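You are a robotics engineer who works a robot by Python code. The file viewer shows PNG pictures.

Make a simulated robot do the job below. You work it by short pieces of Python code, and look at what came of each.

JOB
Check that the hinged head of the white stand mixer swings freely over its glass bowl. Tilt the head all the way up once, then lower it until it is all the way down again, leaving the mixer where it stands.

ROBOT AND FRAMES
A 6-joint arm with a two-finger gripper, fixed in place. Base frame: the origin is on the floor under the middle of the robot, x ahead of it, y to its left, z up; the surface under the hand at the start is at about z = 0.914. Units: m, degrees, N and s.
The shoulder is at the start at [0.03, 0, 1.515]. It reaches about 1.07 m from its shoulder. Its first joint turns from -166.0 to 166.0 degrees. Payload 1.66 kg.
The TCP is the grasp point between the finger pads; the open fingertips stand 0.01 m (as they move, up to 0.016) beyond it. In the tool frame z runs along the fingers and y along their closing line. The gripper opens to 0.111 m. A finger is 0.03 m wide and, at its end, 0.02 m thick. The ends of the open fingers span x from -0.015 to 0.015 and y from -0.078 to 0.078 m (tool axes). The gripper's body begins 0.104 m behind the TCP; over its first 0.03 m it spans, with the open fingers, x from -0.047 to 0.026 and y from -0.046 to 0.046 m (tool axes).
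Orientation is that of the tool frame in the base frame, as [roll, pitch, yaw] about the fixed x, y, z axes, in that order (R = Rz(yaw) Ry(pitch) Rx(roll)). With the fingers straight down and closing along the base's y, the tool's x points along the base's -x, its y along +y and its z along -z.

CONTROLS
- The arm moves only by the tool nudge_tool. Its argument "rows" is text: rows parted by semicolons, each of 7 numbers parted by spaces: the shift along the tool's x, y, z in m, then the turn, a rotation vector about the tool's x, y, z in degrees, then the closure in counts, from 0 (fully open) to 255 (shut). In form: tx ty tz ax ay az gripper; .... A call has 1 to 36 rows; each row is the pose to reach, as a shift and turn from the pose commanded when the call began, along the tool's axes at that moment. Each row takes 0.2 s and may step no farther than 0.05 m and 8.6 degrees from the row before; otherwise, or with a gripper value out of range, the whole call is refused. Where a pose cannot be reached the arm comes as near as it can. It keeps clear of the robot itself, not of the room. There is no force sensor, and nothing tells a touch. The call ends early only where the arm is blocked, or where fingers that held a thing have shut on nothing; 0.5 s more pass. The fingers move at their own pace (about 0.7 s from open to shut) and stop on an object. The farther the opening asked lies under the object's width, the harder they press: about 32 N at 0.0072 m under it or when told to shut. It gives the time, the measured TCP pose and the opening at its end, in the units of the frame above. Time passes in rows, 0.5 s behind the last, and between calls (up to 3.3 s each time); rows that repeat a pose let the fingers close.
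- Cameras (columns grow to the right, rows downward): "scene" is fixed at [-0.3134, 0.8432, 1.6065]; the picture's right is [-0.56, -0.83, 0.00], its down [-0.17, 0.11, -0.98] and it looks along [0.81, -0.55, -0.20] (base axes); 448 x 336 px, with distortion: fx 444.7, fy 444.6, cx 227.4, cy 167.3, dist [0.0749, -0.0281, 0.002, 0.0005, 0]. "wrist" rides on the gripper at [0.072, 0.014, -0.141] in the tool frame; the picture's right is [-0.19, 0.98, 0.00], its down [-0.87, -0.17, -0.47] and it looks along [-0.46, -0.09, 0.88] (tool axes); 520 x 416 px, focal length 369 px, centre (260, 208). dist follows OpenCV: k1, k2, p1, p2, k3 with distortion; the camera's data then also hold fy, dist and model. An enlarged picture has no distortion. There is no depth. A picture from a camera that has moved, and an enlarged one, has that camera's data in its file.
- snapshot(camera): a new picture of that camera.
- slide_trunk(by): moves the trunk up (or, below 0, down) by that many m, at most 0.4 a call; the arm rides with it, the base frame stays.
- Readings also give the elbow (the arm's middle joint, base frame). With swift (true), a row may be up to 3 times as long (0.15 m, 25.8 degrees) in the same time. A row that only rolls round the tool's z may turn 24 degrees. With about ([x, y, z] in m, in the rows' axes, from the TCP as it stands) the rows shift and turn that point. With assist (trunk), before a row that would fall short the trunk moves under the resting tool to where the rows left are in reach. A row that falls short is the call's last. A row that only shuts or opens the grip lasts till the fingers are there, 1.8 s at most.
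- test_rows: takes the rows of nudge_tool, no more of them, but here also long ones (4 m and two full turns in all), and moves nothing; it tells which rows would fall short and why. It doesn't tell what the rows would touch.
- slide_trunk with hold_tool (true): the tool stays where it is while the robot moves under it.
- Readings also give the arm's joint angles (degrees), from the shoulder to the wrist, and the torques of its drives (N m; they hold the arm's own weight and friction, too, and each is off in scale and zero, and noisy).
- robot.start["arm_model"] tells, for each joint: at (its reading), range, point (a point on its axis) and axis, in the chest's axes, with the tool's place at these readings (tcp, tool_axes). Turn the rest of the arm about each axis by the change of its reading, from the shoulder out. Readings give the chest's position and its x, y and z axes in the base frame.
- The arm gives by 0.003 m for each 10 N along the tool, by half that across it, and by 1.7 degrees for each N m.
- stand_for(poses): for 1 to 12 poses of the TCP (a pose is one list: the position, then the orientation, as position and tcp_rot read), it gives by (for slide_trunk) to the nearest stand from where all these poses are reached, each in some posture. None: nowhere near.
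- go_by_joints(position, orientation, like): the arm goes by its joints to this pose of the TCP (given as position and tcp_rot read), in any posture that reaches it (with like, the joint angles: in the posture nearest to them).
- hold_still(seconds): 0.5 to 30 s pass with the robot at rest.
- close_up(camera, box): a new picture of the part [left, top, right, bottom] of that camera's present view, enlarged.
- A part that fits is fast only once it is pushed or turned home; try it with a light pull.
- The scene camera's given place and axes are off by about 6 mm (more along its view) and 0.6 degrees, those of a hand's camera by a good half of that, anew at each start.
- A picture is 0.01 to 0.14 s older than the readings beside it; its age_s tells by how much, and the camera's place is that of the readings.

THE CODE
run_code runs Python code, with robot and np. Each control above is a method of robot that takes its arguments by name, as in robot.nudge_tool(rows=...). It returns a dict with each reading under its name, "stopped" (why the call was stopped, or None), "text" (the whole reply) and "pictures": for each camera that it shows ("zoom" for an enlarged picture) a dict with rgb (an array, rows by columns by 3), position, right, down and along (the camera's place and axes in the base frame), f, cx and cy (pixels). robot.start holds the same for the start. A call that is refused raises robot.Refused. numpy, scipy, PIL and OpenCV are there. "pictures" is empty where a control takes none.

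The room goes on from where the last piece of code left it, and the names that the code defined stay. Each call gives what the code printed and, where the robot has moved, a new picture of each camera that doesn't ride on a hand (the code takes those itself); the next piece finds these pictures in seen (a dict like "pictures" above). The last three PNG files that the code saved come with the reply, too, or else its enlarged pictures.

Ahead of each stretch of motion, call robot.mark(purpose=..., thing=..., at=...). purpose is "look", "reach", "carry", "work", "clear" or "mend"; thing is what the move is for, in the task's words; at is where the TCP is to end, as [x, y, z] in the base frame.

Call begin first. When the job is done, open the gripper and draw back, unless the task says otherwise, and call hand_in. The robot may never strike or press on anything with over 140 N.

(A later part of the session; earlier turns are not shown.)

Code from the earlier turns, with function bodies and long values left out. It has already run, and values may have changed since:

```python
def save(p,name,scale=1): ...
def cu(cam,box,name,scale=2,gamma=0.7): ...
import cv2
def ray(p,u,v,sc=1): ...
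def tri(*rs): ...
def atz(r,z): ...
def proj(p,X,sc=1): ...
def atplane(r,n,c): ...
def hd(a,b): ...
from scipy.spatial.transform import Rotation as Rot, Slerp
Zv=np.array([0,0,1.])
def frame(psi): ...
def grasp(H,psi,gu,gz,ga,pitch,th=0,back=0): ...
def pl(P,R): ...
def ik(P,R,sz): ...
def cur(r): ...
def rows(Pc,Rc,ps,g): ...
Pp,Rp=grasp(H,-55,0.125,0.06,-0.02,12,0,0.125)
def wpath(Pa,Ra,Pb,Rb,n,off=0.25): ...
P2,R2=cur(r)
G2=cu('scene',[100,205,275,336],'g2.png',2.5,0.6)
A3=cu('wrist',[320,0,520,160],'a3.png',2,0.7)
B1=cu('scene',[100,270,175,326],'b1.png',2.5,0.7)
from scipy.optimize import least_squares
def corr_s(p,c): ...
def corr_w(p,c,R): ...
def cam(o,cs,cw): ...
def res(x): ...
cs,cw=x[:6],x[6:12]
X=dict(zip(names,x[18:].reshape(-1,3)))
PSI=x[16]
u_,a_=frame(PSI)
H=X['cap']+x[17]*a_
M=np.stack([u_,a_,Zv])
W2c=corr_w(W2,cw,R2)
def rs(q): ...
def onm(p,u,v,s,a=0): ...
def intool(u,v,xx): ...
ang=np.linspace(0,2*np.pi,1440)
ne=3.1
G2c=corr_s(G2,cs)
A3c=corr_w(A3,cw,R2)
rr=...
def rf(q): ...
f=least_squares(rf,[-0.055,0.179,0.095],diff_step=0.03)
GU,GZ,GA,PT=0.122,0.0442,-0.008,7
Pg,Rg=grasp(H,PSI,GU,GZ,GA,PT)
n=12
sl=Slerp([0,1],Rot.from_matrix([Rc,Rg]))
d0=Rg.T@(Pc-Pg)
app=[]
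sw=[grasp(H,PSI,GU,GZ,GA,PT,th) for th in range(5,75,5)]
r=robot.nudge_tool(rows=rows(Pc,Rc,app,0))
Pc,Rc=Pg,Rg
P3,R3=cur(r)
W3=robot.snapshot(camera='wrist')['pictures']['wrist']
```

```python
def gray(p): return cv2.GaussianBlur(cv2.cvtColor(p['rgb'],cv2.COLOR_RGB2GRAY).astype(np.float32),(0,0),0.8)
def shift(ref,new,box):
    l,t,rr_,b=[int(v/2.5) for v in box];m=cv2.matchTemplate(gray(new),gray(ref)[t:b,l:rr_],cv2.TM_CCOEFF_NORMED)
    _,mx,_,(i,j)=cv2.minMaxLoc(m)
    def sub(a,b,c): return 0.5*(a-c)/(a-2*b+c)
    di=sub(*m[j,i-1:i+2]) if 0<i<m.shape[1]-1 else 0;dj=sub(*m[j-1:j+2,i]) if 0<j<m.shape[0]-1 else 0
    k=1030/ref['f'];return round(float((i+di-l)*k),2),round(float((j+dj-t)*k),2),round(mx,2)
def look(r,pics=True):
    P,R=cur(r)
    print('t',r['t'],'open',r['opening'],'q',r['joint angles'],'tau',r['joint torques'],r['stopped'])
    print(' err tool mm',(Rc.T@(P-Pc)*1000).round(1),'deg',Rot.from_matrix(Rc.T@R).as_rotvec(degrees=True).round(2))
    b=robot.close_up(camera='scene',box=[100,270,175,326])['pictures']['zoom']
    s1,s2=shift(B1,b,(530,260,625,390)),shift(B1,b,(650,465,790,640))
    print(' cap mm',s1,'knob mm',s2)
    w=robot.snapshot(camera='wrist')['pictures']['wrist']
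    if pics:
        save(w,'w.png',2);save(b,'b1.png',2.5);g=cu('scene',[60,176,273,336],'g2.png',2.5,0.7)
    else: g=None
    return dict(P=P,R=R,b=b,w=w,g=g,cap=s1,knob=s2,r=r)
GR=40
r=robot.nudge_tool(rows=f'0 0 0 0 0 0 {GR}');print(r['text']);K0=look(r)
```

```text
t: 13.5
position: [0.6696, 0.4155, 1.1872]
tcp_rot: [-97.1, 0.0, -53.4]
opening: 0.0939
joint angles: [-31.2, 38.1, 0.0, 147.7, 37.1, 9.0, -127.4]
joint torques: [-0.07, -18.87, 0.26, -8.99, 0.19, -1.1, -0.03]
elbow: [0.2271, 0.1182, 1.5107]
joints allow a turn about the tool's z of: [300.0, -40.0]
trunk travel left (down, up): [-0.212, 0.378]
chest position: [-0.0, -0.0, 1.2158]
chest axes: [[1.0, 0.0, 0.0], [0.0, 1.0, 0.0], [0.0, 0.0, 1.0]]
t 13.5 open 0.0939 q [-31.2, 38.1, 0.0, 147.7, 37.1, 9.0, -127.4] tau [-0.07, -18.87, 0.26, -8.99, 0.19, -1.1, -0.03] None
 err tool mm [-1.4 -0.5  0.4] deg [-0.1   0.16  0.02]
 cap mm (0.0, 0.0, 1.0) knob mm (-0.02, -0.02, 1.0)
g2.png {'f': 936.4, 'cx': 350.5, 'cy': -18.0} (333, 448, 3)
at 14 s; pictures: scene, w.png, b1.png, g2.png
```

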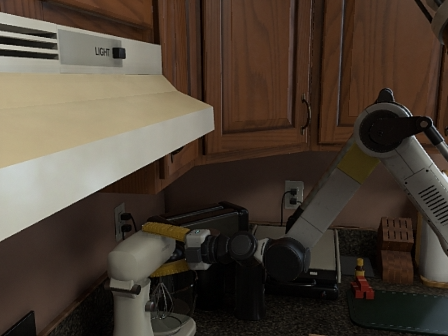

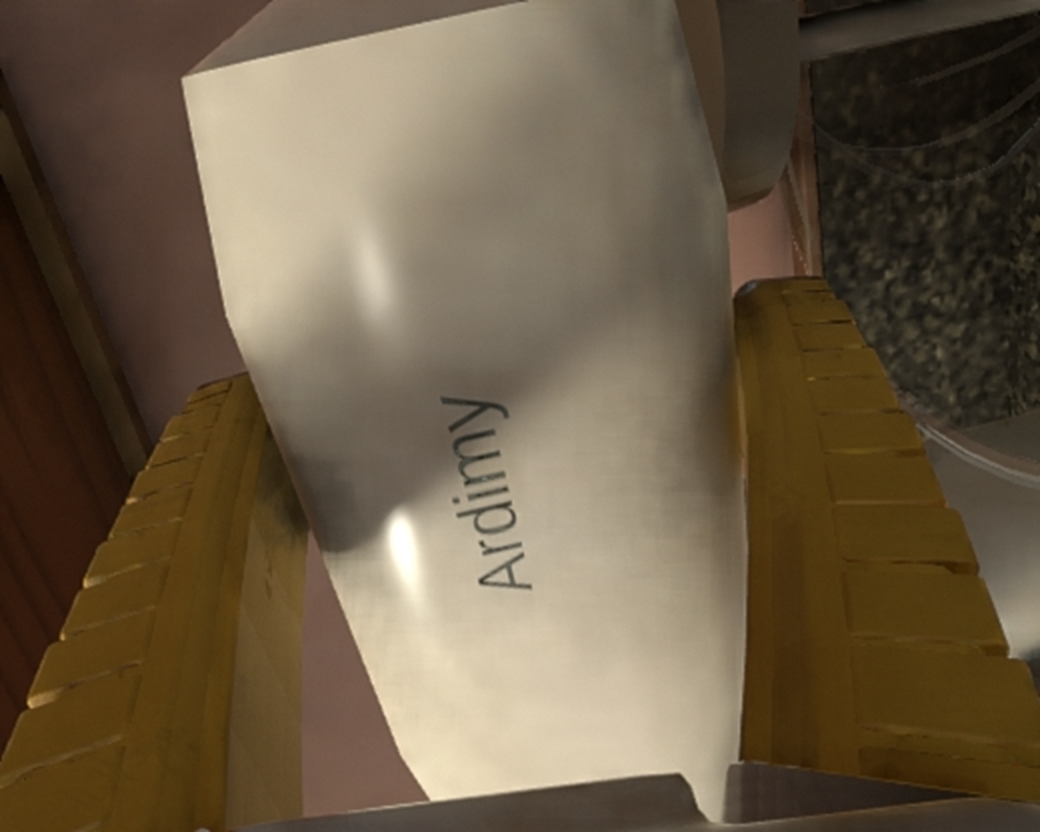

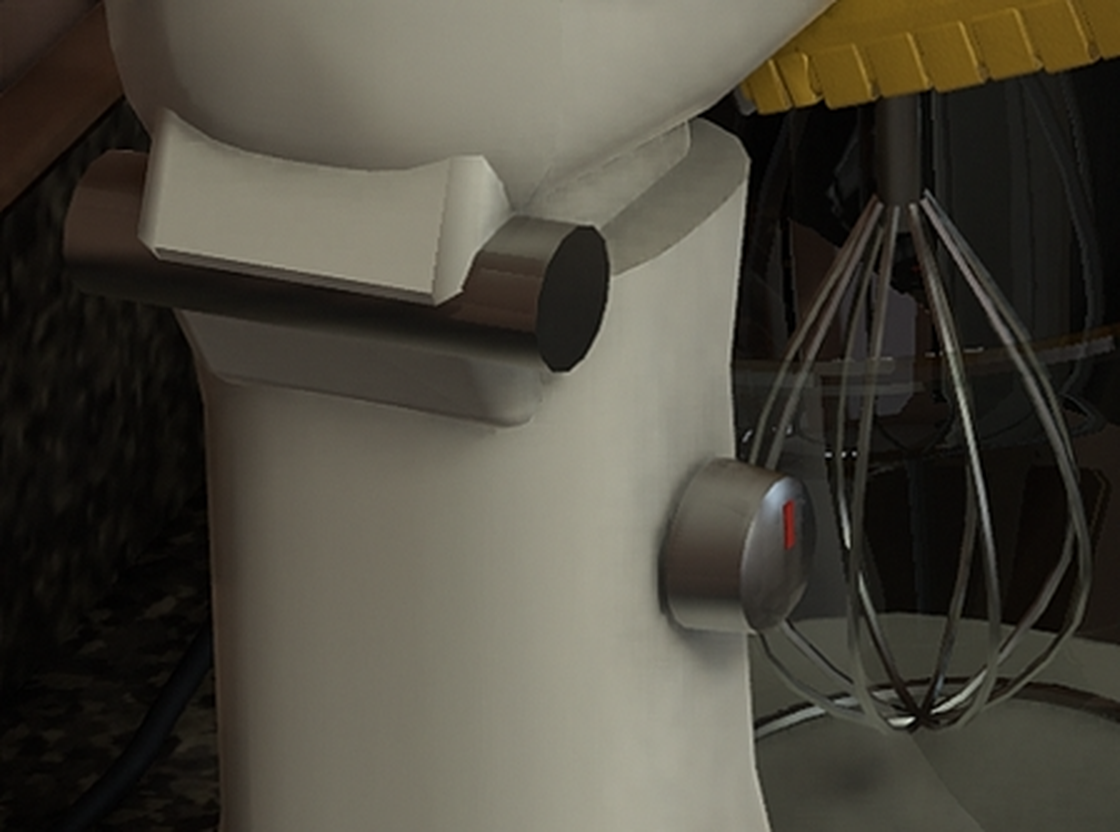

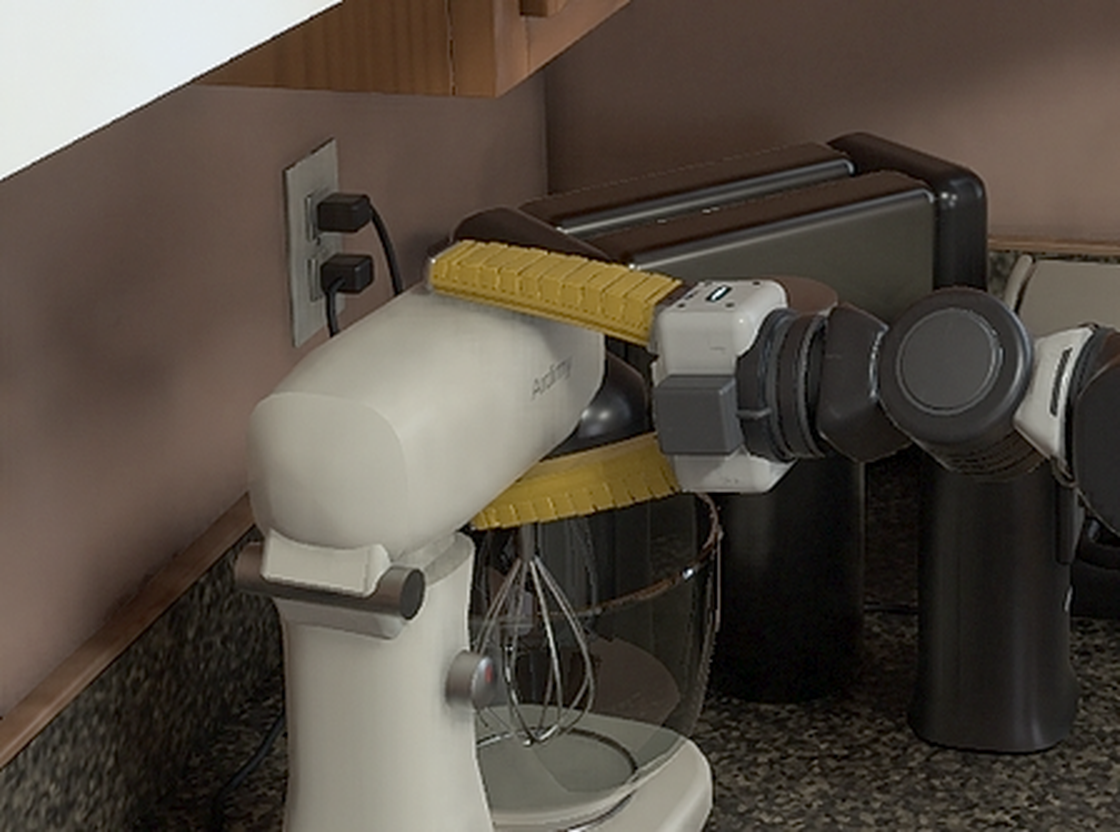

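```python
TH=0
def swing(to,n,smooth=True):
    global TH,Pc,Rc
    ps=[]
    for i in range(1,n+1):
        s=i/n
        if smooth: s=0.5*s+0.5*s*s*(3-2*s)
        ps.append(grasp(H,PSI,GU,GZ,GA,PT,TH+(to-TH)*s))
    r=robot.nudge_tool(rows=rows(Pc,Rc,ps,GR));Pc,Rc=ps[-1];TH=to
    if r['stopped']: print(r['text'])
    return r
robot.mark(purpose='work',thing='tilt the mixer head all the way up',at=[float(v) for v in grasp(H,PSI,GU,GZ,GA,PT,50)[0]])
r=swing(8,5);K1=look(r)
```

```text
t 15.1 open 0.0988 q [-32.3, 36.8, 0.0, 146.7, 28.1, 7.5, -125.9] tau [-4.8, -24.38, 0.24, -14.34, 0.63, -6.14, -0.32] None
 err tool mm [-0.1  6.9  3.3] deg [ 0.19 -0.02  0.7 ]
 cap mm (-0.0, -0.0, 1.0) knob mm (-0.02, 0.0, 1.0)
g2.png {'f': 936.4, 'cx': 350.5, 'cy': -18.0} (333, 448, 3)
at 15 s; pictures: scene, w.png, b1.png, g2.png
```

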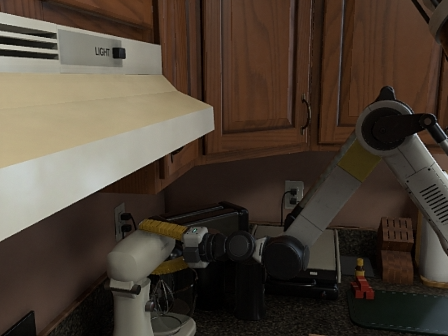

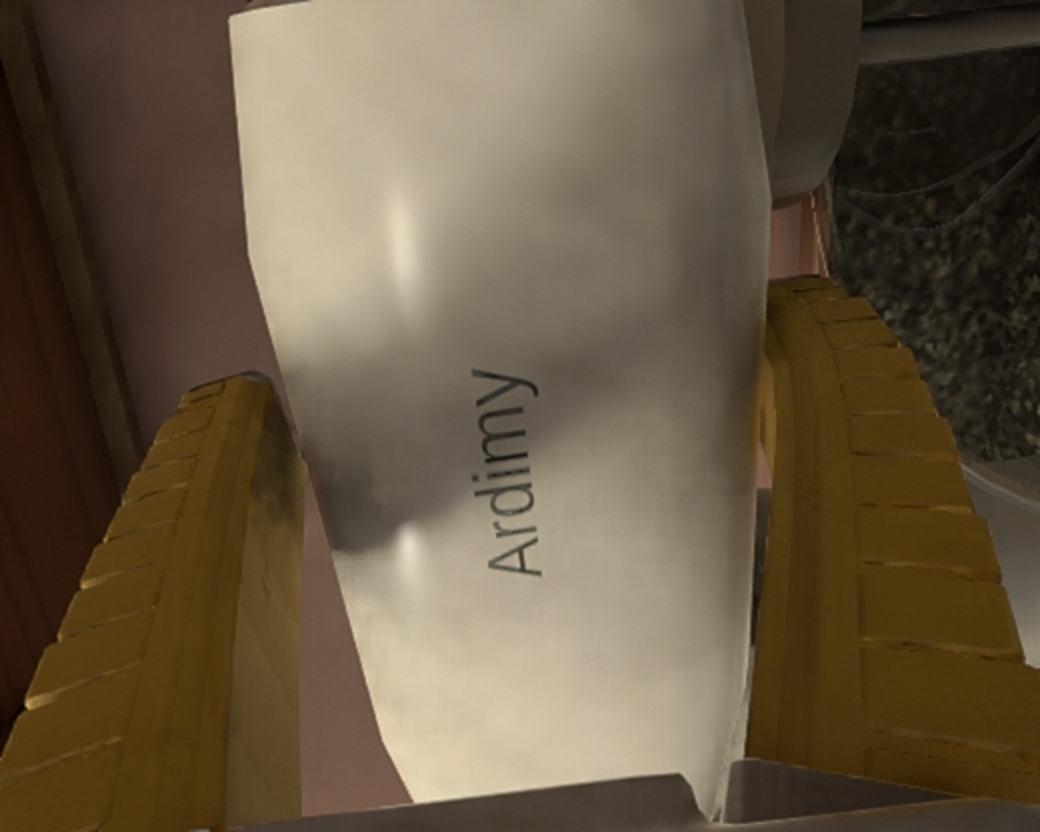

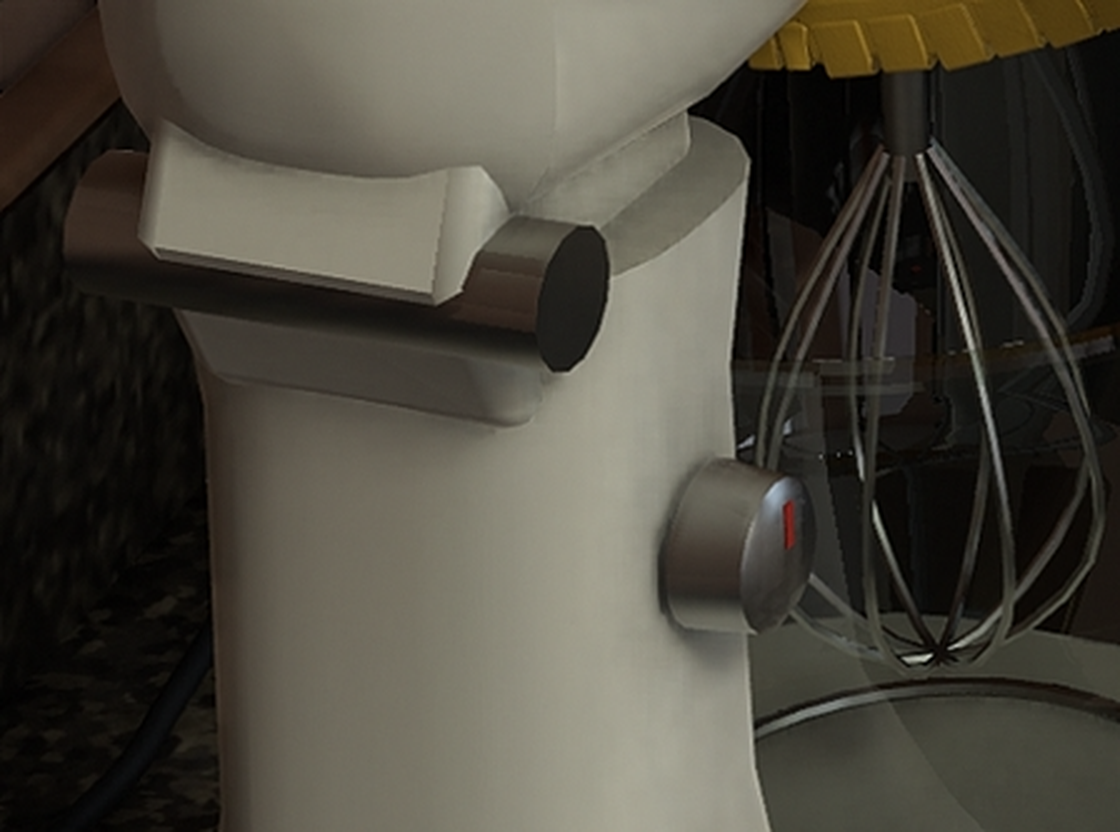

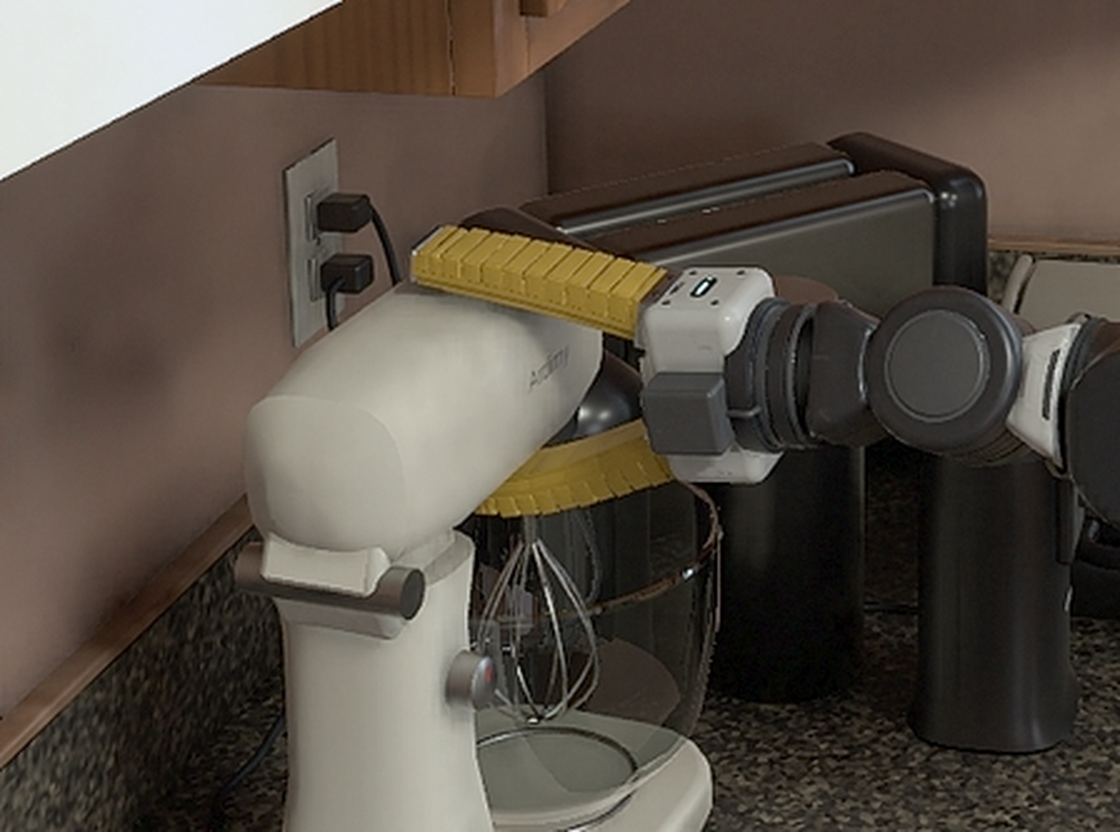

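```python
def force(r):
    q=np.radians(r['joint angles']);tau=r['joint torques'];P,R=cur(r)
    az=-q[0];rad=np.array([np.cos(az),np.sin(az),0]);lat=np.array([-np.sin(az),np.cos(az),0])
    ax6=Rot.from_rotvec(rad*q[4]).apply(lat);W=P-0.25*R[:,2];C=P-0.012*R[:,2]+0.046*R[:,1]
    g6=np.cross(R[:,2],Zv)@ax6*1.42
    A=np.array([np.cross(-Zv,C-[0.03,0,0]),np.cross(ax6,C-W)]);b=np.array([tau[0],tau[5]-g6])
    F=np.linalg.solve(A@R[:,:2],b)
    return F.round(1),(A@R[:,1]).round(2),b.round(2)
def headang(p,uv,Xp,sc):
    ths=np.arange(-3,90,0.05);pts=np.array([H+Rot.from_rotvec(-a_*np.radians(t)).apply(Xp-H) for t in ths])
    e=np.linalg.norm(proj(p,pts,sc)-uv,axis=1);i=e.argmin();return round(ths[i],2),round(e[i],1)
print(force(K0['r']),force(K1['r']),headang(corr_s(B1,cs),(906,148),X['shaft'],2.5))
r=swing(13,3);K2=look(r);print(force(r))
```

```text
(array([-0.1,  0. ]), array([0.01, 0.19]), array([-0.07,  0.02])) (array([ -2.8, -27.3]), array([0.1 , 0.19]), array([-4.8, -4.9])) (np.float64(2.65), np.float64(0.4))
t 16.1 open 0.0988 q [-33.2, 35.4, 0.0, 145.3, 16.7, 6.9, -119.5] tau [-7.66, -23.27, 0.03, -14.28, 0.31, -6.73, -0.35] None
 err tool mm [0.2 7.3 3.8] deg [0.09 0.   0.5 ]
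 cap mm (-0.0, 0.0, 1.0) knob mm (-0.03, 0.03, 0.99)
g2.png {'f': 936.4, 'cx': 350.5, 'cy': -18.0} (333, 448, 3)
(array([ -4.1, -28.2]), array([0.17, 0.21]), array([-7.66, -5.38]))
at 16 s; pictures: scene, w.png, b1.png, g2.png
```

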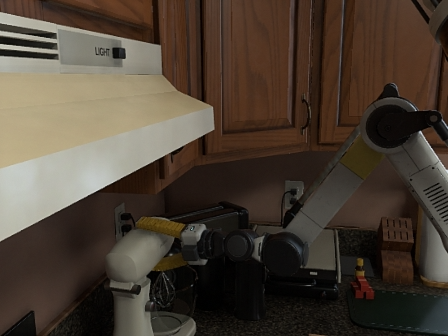

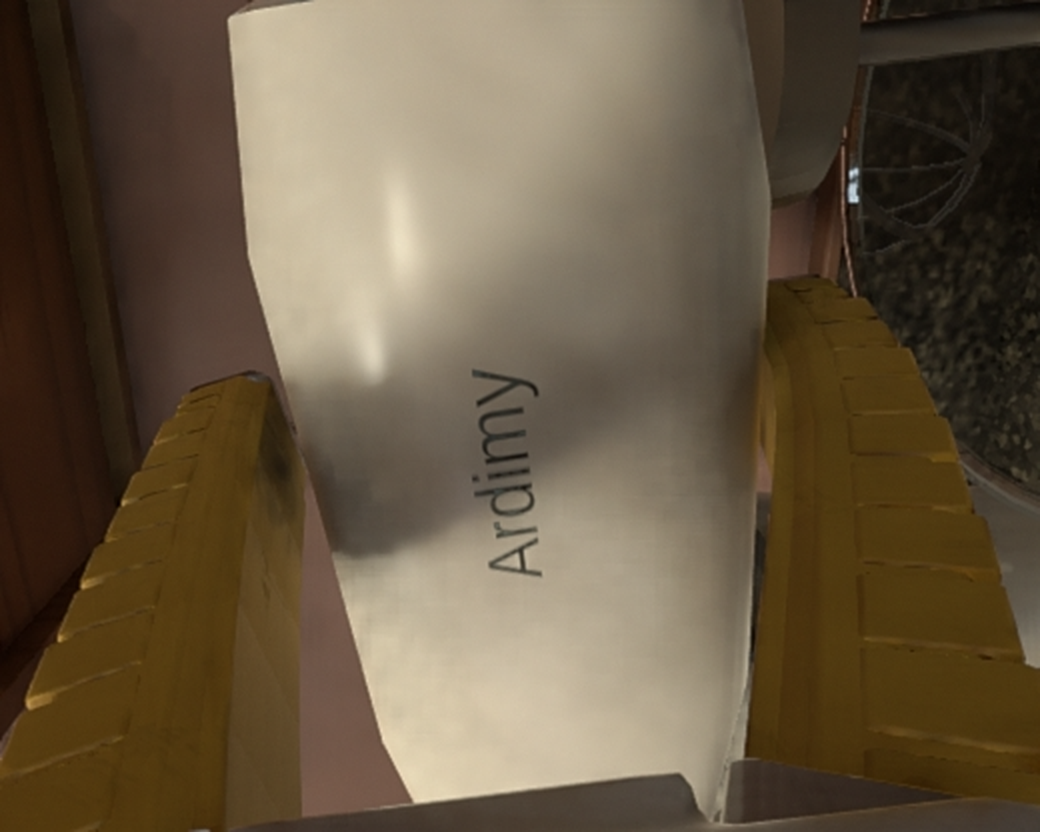

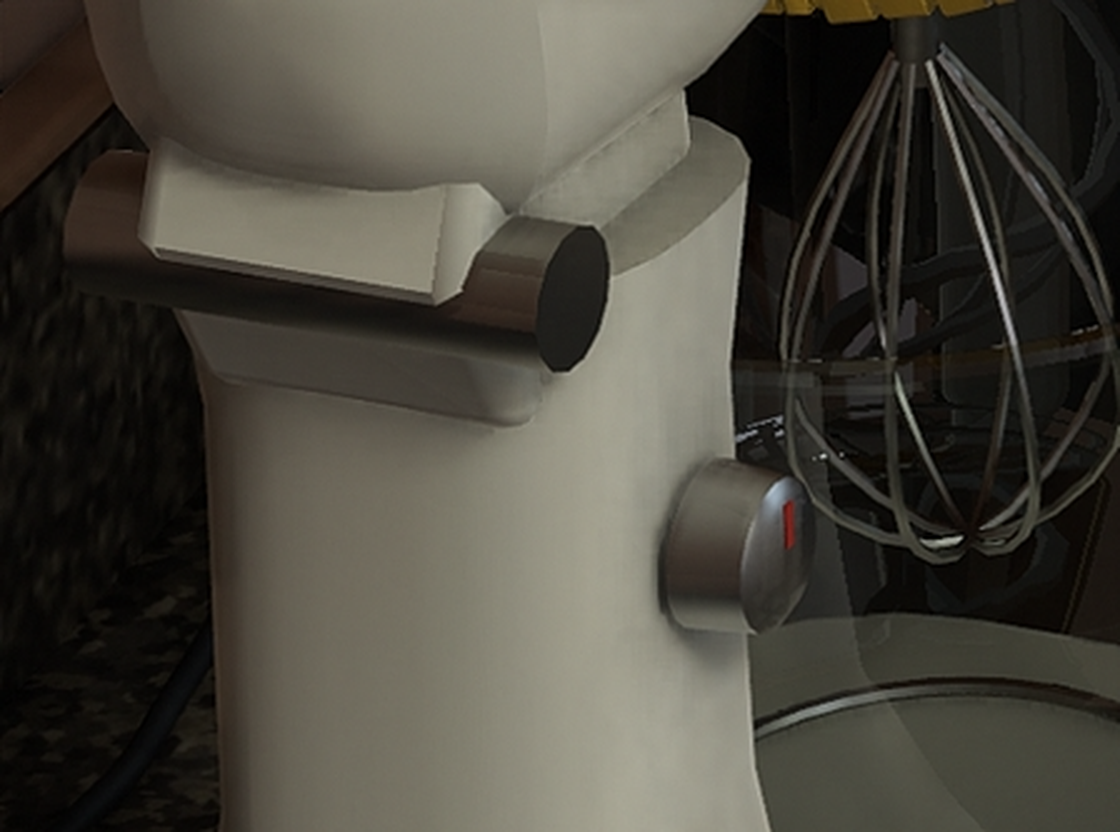

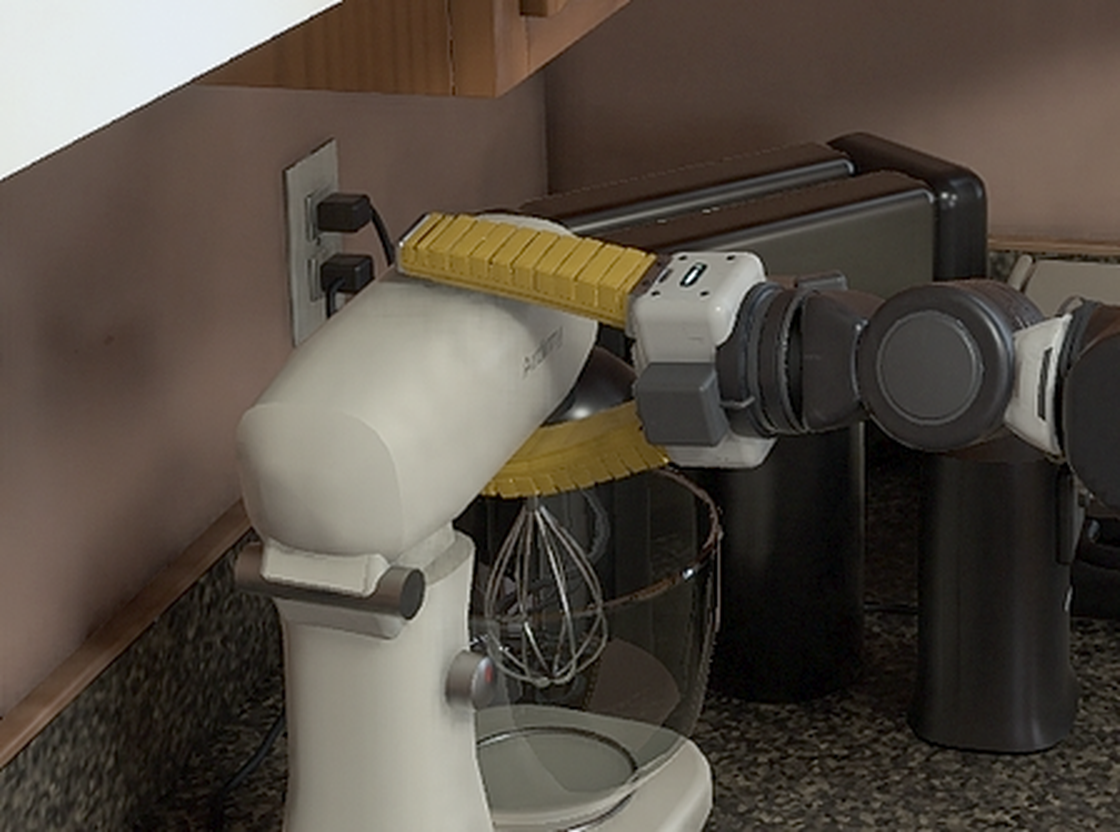

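```python
r=swing(35,11);K3=look(r);print(force(r))
```

```text
t 18.7 open 0.0981 q [-38.0, 31.2, 0.0, 140.8, -44.2, 7.6, -79.7] tau [-8.85, -21.46, 0.29, -14.63, -1.34, -6.16, -0.61] None
 err tool mm [-0.9  6.6  2.9] deg [0.04 0.27 0.94]
 cap mm (-0.03, 0.01, 1.0) knob mm (-0.04, 0.08, 0.99)
g2.png {'f': 936.4, 'cx': 350.5, 'cy': -18.0} (333, 448, 3)
(array([  0.6, -22.1]), array([0.42, 0.23]), array([-8.85, -5.15]))
at 19 s; pictures: scene, w.png, b1.png, g2.png
```

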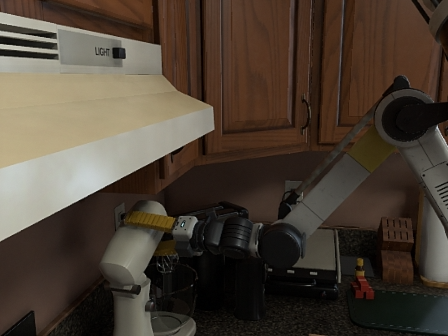

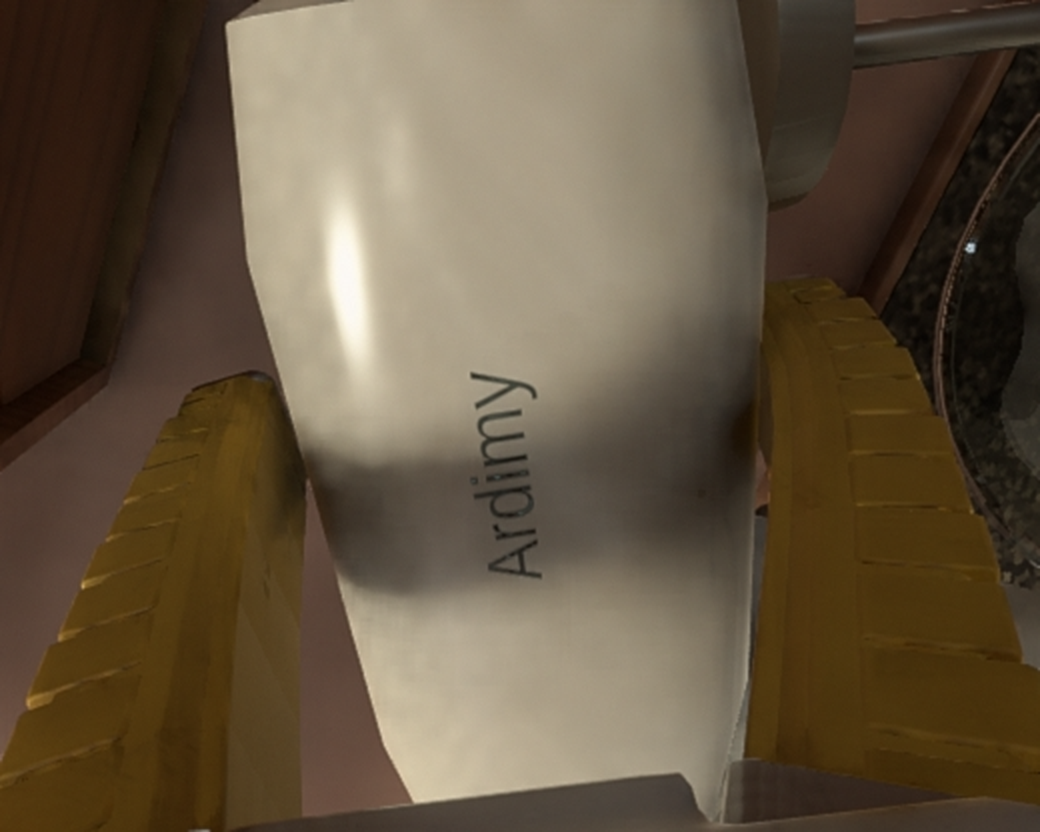

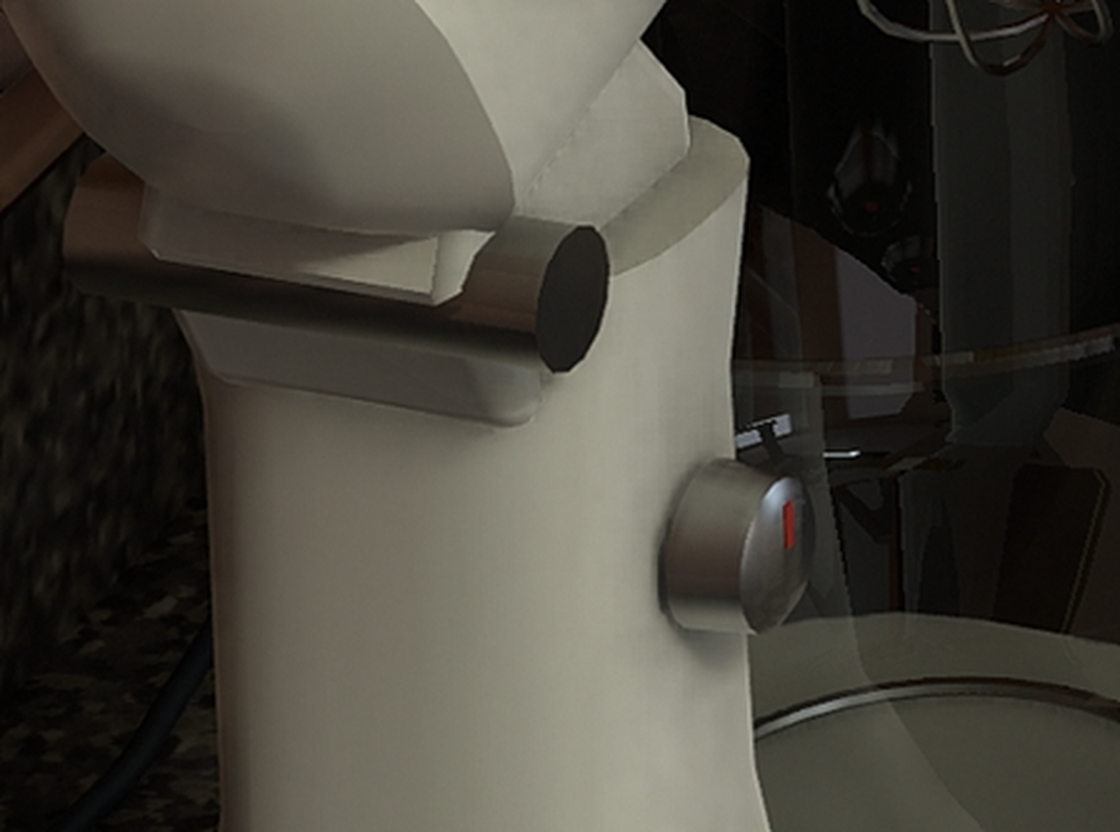

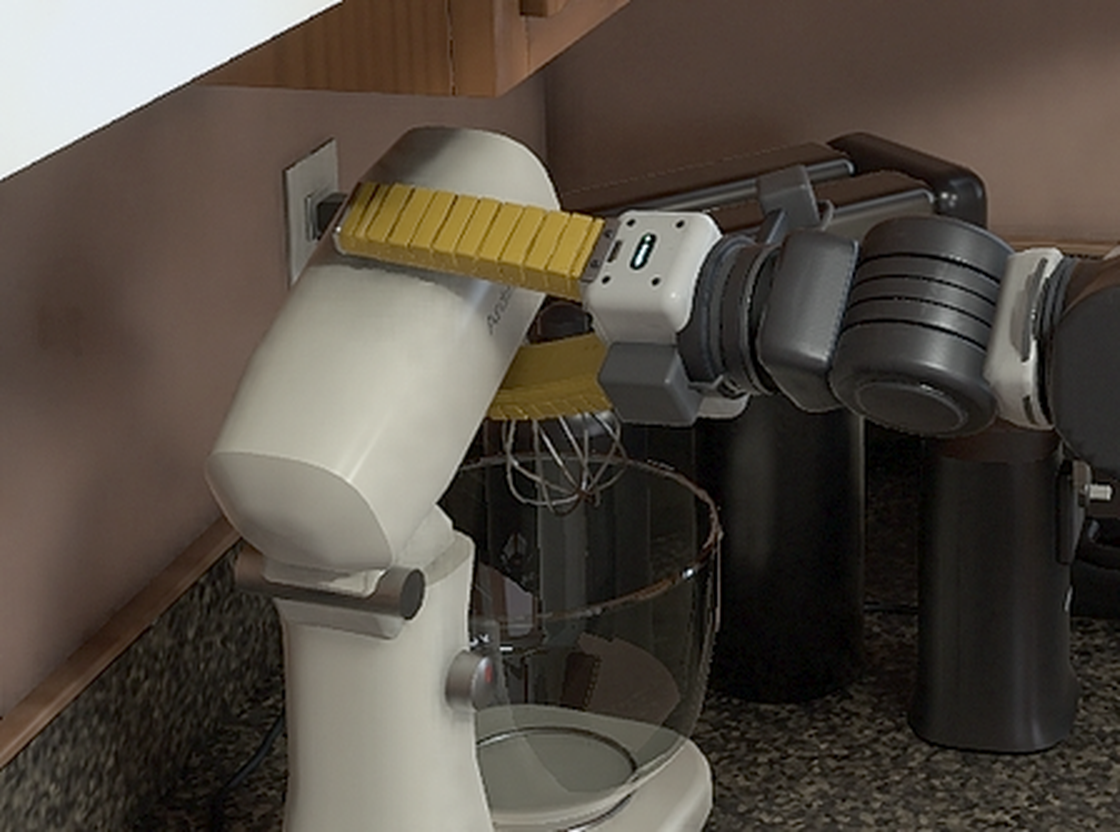

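```python
KS=[]
while TH<65:
    r=swing(TH+5,2,False);k=look(r,False);KS.append(k);F=force(r)[0];print(TH,F)
    ey=(Rc.T@(k['P']-Pc))[1]
    if r['stopped'] or ey>0.0078 or r['opening']>0.0993 or np.hypot(*k['cap'][:2])>0.6: break
K4=look(r)
```

```text
t 19.5 open 0.0981 q [-39.2, 30.7, 0.0, 140.0, -54.9, 8.7, -73.7] tau [-9.02, -21.22, 0.91, -15.23, -1.72, -5.3, -0.73] None
 err tool mm [0.7 6.4 1.9] deg [0.14 0.26 1.54]
 cap mm (-0.01, 0.01, 1.0) knob mm (-0.01, 0.08, 0.99)
40 [  0.2 -19.8]
t 20.5 open 0.0983 q [-40.6, 29.8, 0.0, 139.3, -60.3, 10.3, -72.9] tau [-7.9, -19.19, 0.53, -17.23, -2.7, -5.07, -0.84] None
 err tool mm [-1.3  7.5 -0.3] deg [-0.22 -0.09  1.7 ]
 cap mm (-4.3, 1.49, 0.99) knob mm (-2.94, 1.89, 0.96)
45 [  4.8 -20.7]
t 20.5 open 0.0983 q [-40.6, 29.8, 0.0, 139.3, -60.3, 10.3, -72.9] tau [-7.9, -19.19, 0.53, -17.23, -2.7, -5.07, -0.84] None
 err tool mm [-1.3  7.5 -0.3] deg [-0.22 -0.09  1.7 ]
 cap mm (-4.3, 1.49, 0.99) knob mm (-2.94, 1.89, 0.96)
g2.png {'f': 936.4, 'cx': 350.5, 'cy': -18.0} (333, 448, 3)
at 21 s; pictures: scene, w.png, b1.png, g2.png
```

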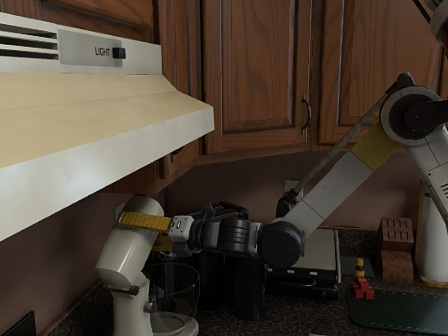

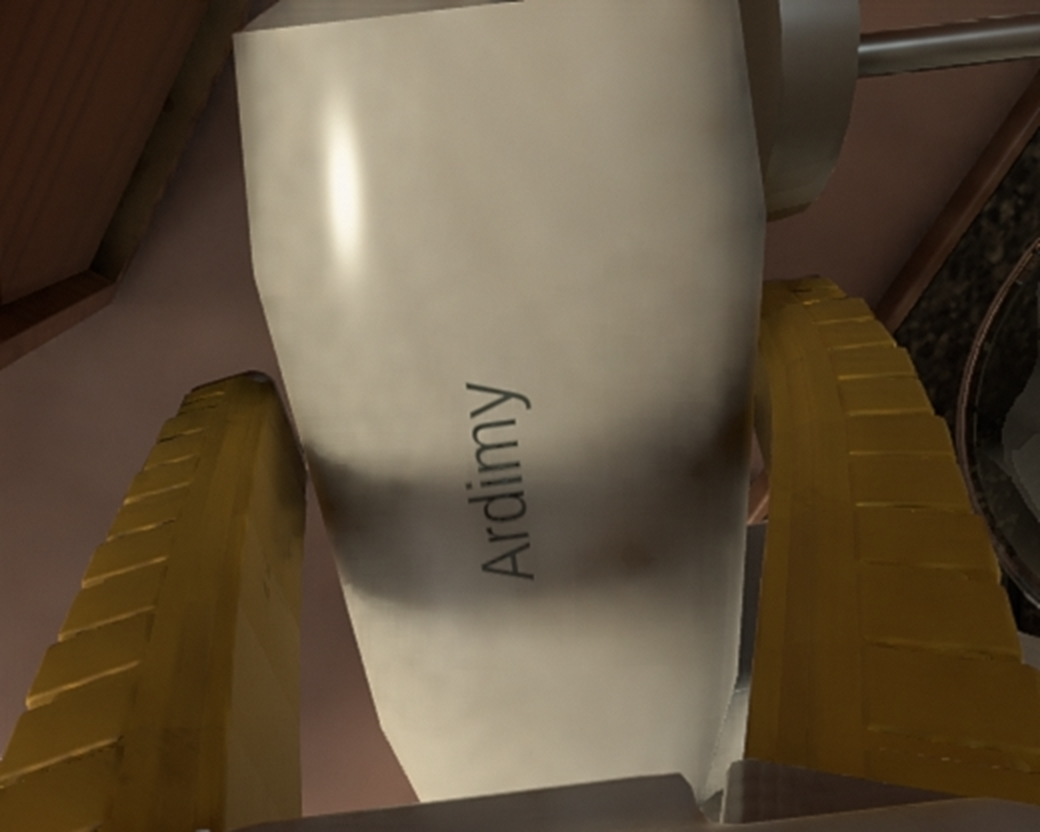

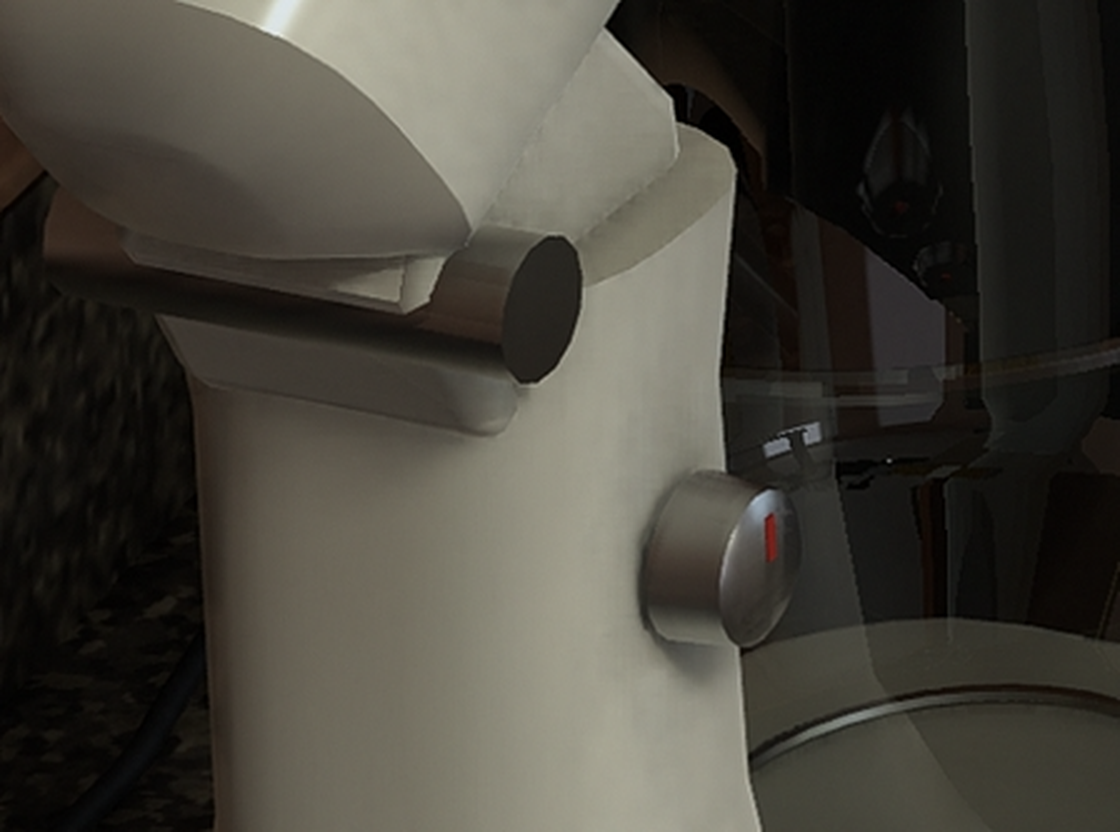

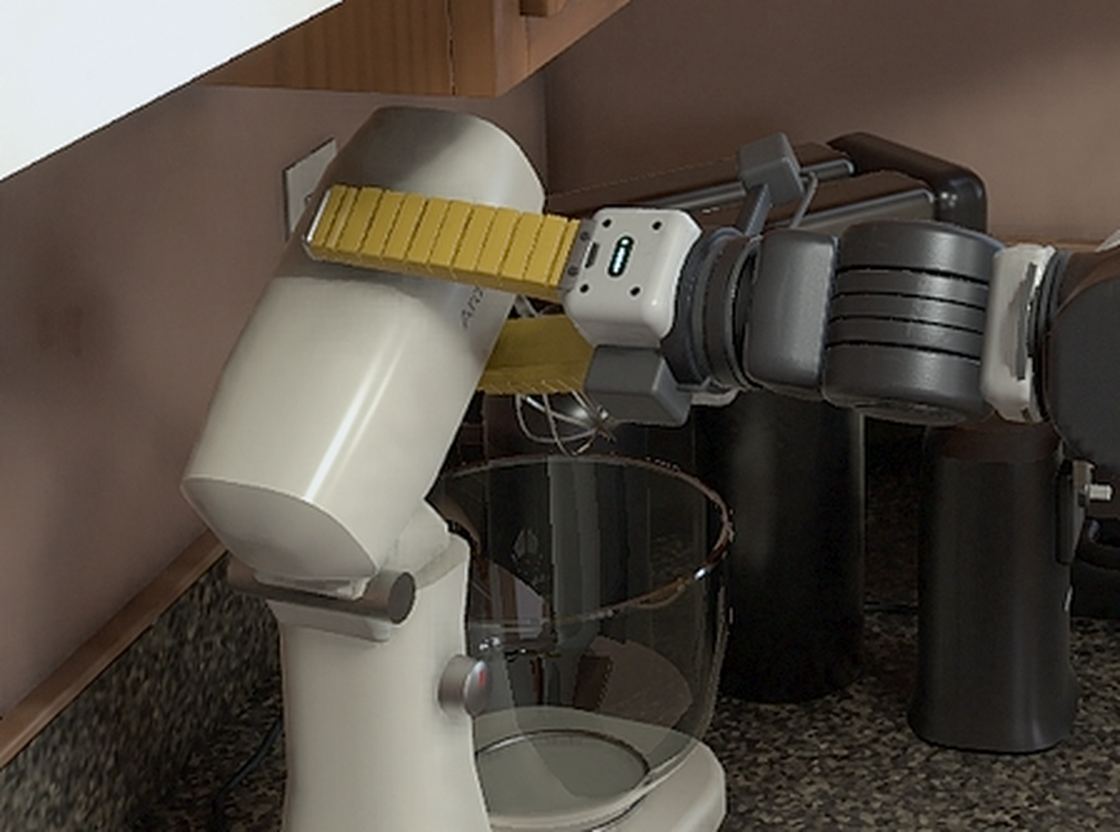

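```python
save(KS[0]['b'],'k40b.png',2.5);save(KS[0]['w'],'k40w.png',2)
D1=cu('scene',[135,280,210,336],'d1.png',2.5,0.7)
```

```text
d1.png {'f': 2675.8, 'cx': 551.7, 'cy': -671.3} (333, 448, 3)
at 21 s; pictures: k40b.png, k40w.png, d1.png
```

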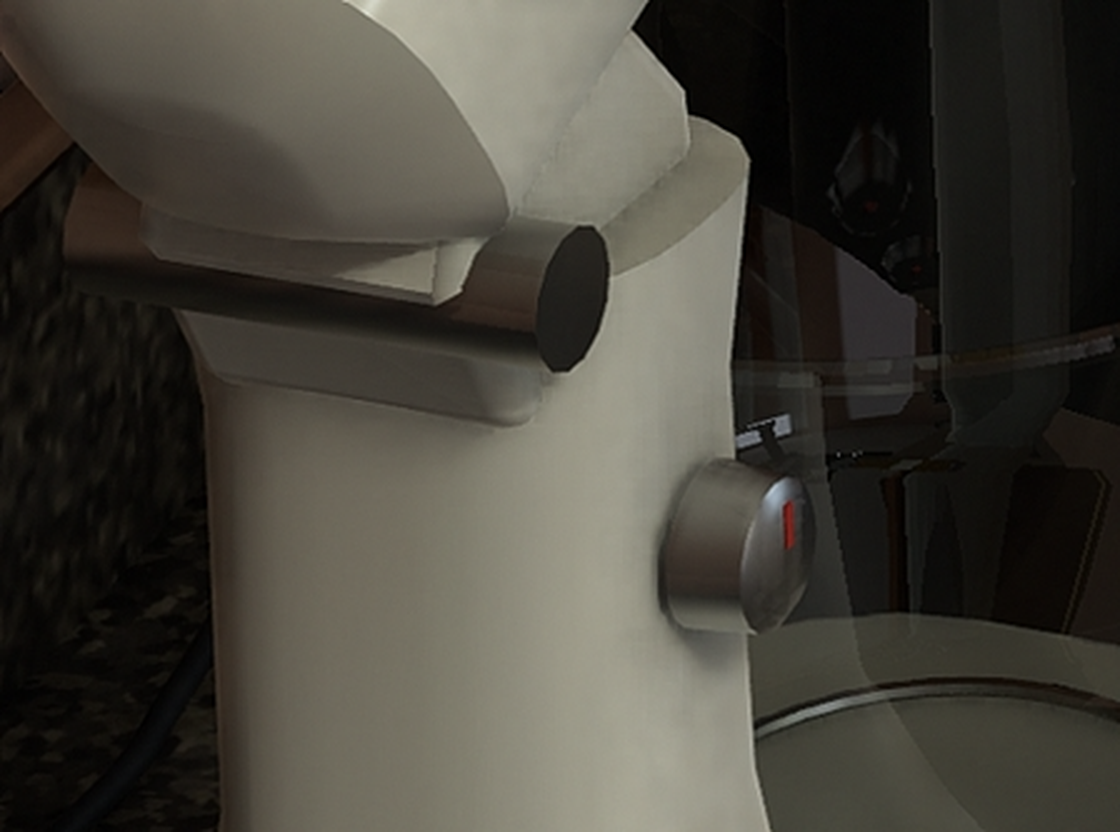

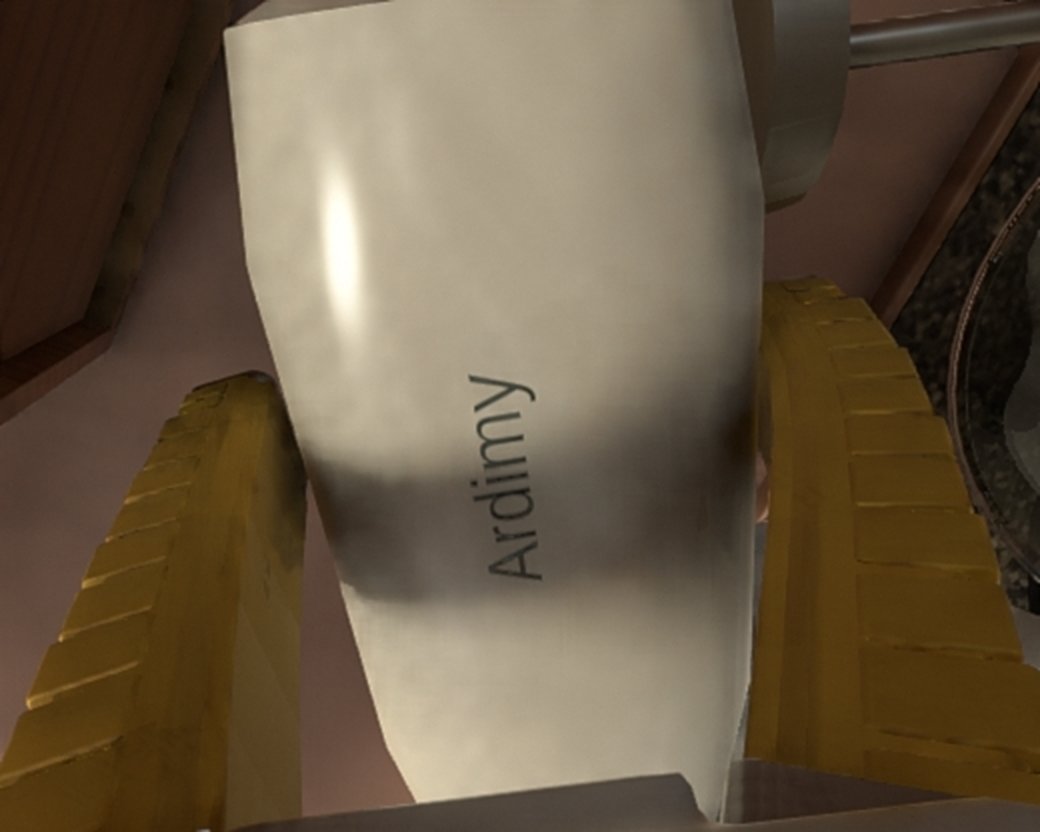

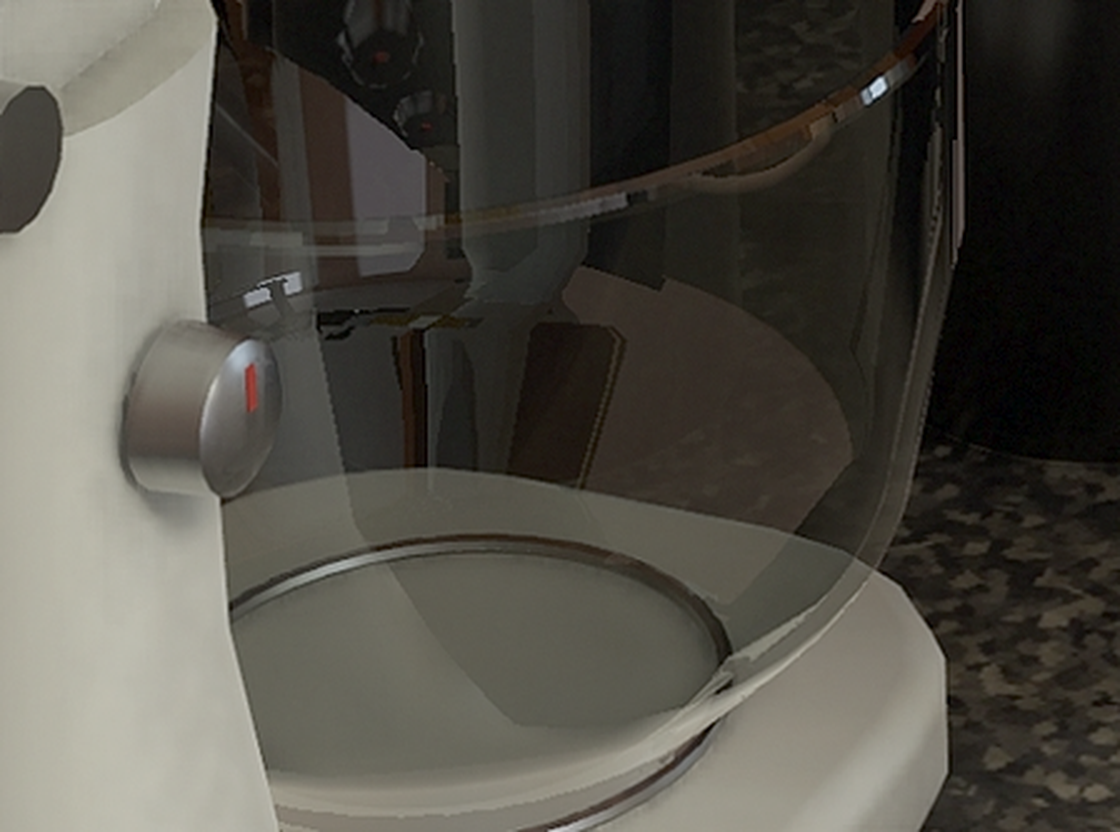

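```python
B1c=corr_s(B1,cs);gc=corr_s(K3['g'],cs)
w0=corr_w(K0['w'],cw,K0['R'])
def hp(uv,a): return atplane(ray(w0,*uv,2),a_,H@a_+a)
HP=np.array([hp((531,587),-0.0464),hp((479,583),-0.0466),hp((441,401),-0.0468),hp((183,77),-0.01),hp((224,305),-0.01),hp((800,40),0)])
print((HP-H)@M.T)
BP=np.array([X['cap'],X['red'],X['cap']+0.0826*a_,atz(ray(gc,711,772,2.5),0.945),atz(ray(B1c,749,160,2.5),H[2]-0.008)])
def fitpose(k,huv,buv=None,free=False):
    wc=corr_w(k['w'],cw,k['R'])
    def f(q):
        Q=Rot.from_rotvec(M.T@np.radians(q[4:7]));T=lambda Y:H+M.T@q[1:4]+Q.apply(Y-H)
        Y=T(H+Rot.from_rotvec(-a_*np.radians(q[0])).apply(HP-H))
        e=list(((proj(wc,Y+q[7:10],2)-huv)/np.array([[1.5,1.5]]*3+[[2,2],[2,8],[3,3]])).ravel())+list(q[7:10]/0.0005)
        if buv is None: e+=list(q[1:4]/1e-5)+list(q[4:7]/1e-3)
        else:
            for i,(c,uv) in enumerate(buv): e+=list((proj(c,T(BP[i]),2.5)[0]-proj(c,BP[i],2.5)[0]-uv)/[1,1 if i!=2 else 4])
            e+=[q[3]/0.001]
        return np.array(e)
    s=least_squares(f,np.r_[30,np.zeros(9)],x_scale=[1,.001,.001,.001,1,1,1,.001,.001,.001])
    return s.x,np.sqrt(np.diag(np.linalg.inv(s.jac.T@s.jac)))[[0,5,6]],s.cost
print(fitpose(K1,[(541,575),(488,567),(471,373),(229,17),(247,257),(861,40)]))
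print(fitpose(K3,[(541,577),(488,569),(470,377),(227,24),(246,262),(855,45)]))
print(fitpose(KS[0],[(541,578),(488,571),(468,379),(224,30),(246,266),(850,47)]))
print(fitpose(K4,[(533,578),(482,570),(465,386),(234,34),(253,273),(858,56)],[(B1c,(-28,9.7)),(B1c,(-19,12.5)),(B1c,(-19,2)),(gc,(13,9)),(B1c,(-13,10))]))
```

```text
[[ 0.1067 -0.0464  0.0499]
 [ 0.1104 -0.0466  0.0583]
 [ 0.1456 -0.0468  0.0563]
 [ 0.1947 -0.01    0.0855]
 [ 0.1573 -0.01    0.0931]
 [ 0.1792  0.     -0.0221]]
(array([ 2.5013,  0.    , -0.    , -0.    , -0.    ,  0.    , -0.    , -0.0002, -0.0013, -0.0001]), array([0.1358, 0.001 , 0.001 ]), np.float64(14.867453372480414))
(array([29.4023,  0.    , -0.    , -0.    ,  0.    , -0.    , -0.    , -0.001 , -0.0008, -0.0002]), array([0.1363, 0.001 , 0.001 ]), np.float64(10.759633222050821))
(array([34.4424,  0.    , -0.    ,  0.    ,  0.    , -0.    , -0.    , -0.0006, -0.0017,  0.0011]), array([0.1371, 0.001 , 0.001 ]), np.float64(17.398129391267524))
(array([38.5465, -0.0049,  0.0012,  0.001 , -0.6698,  0.011 , -2.42  , -0.0003, -0.0007,  0.0002]), array([0.198 , 0.0973, 0.132 ]), np.float64(13.161300864350844))
at 21 s; pictures: none, as the robot has not moved
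```

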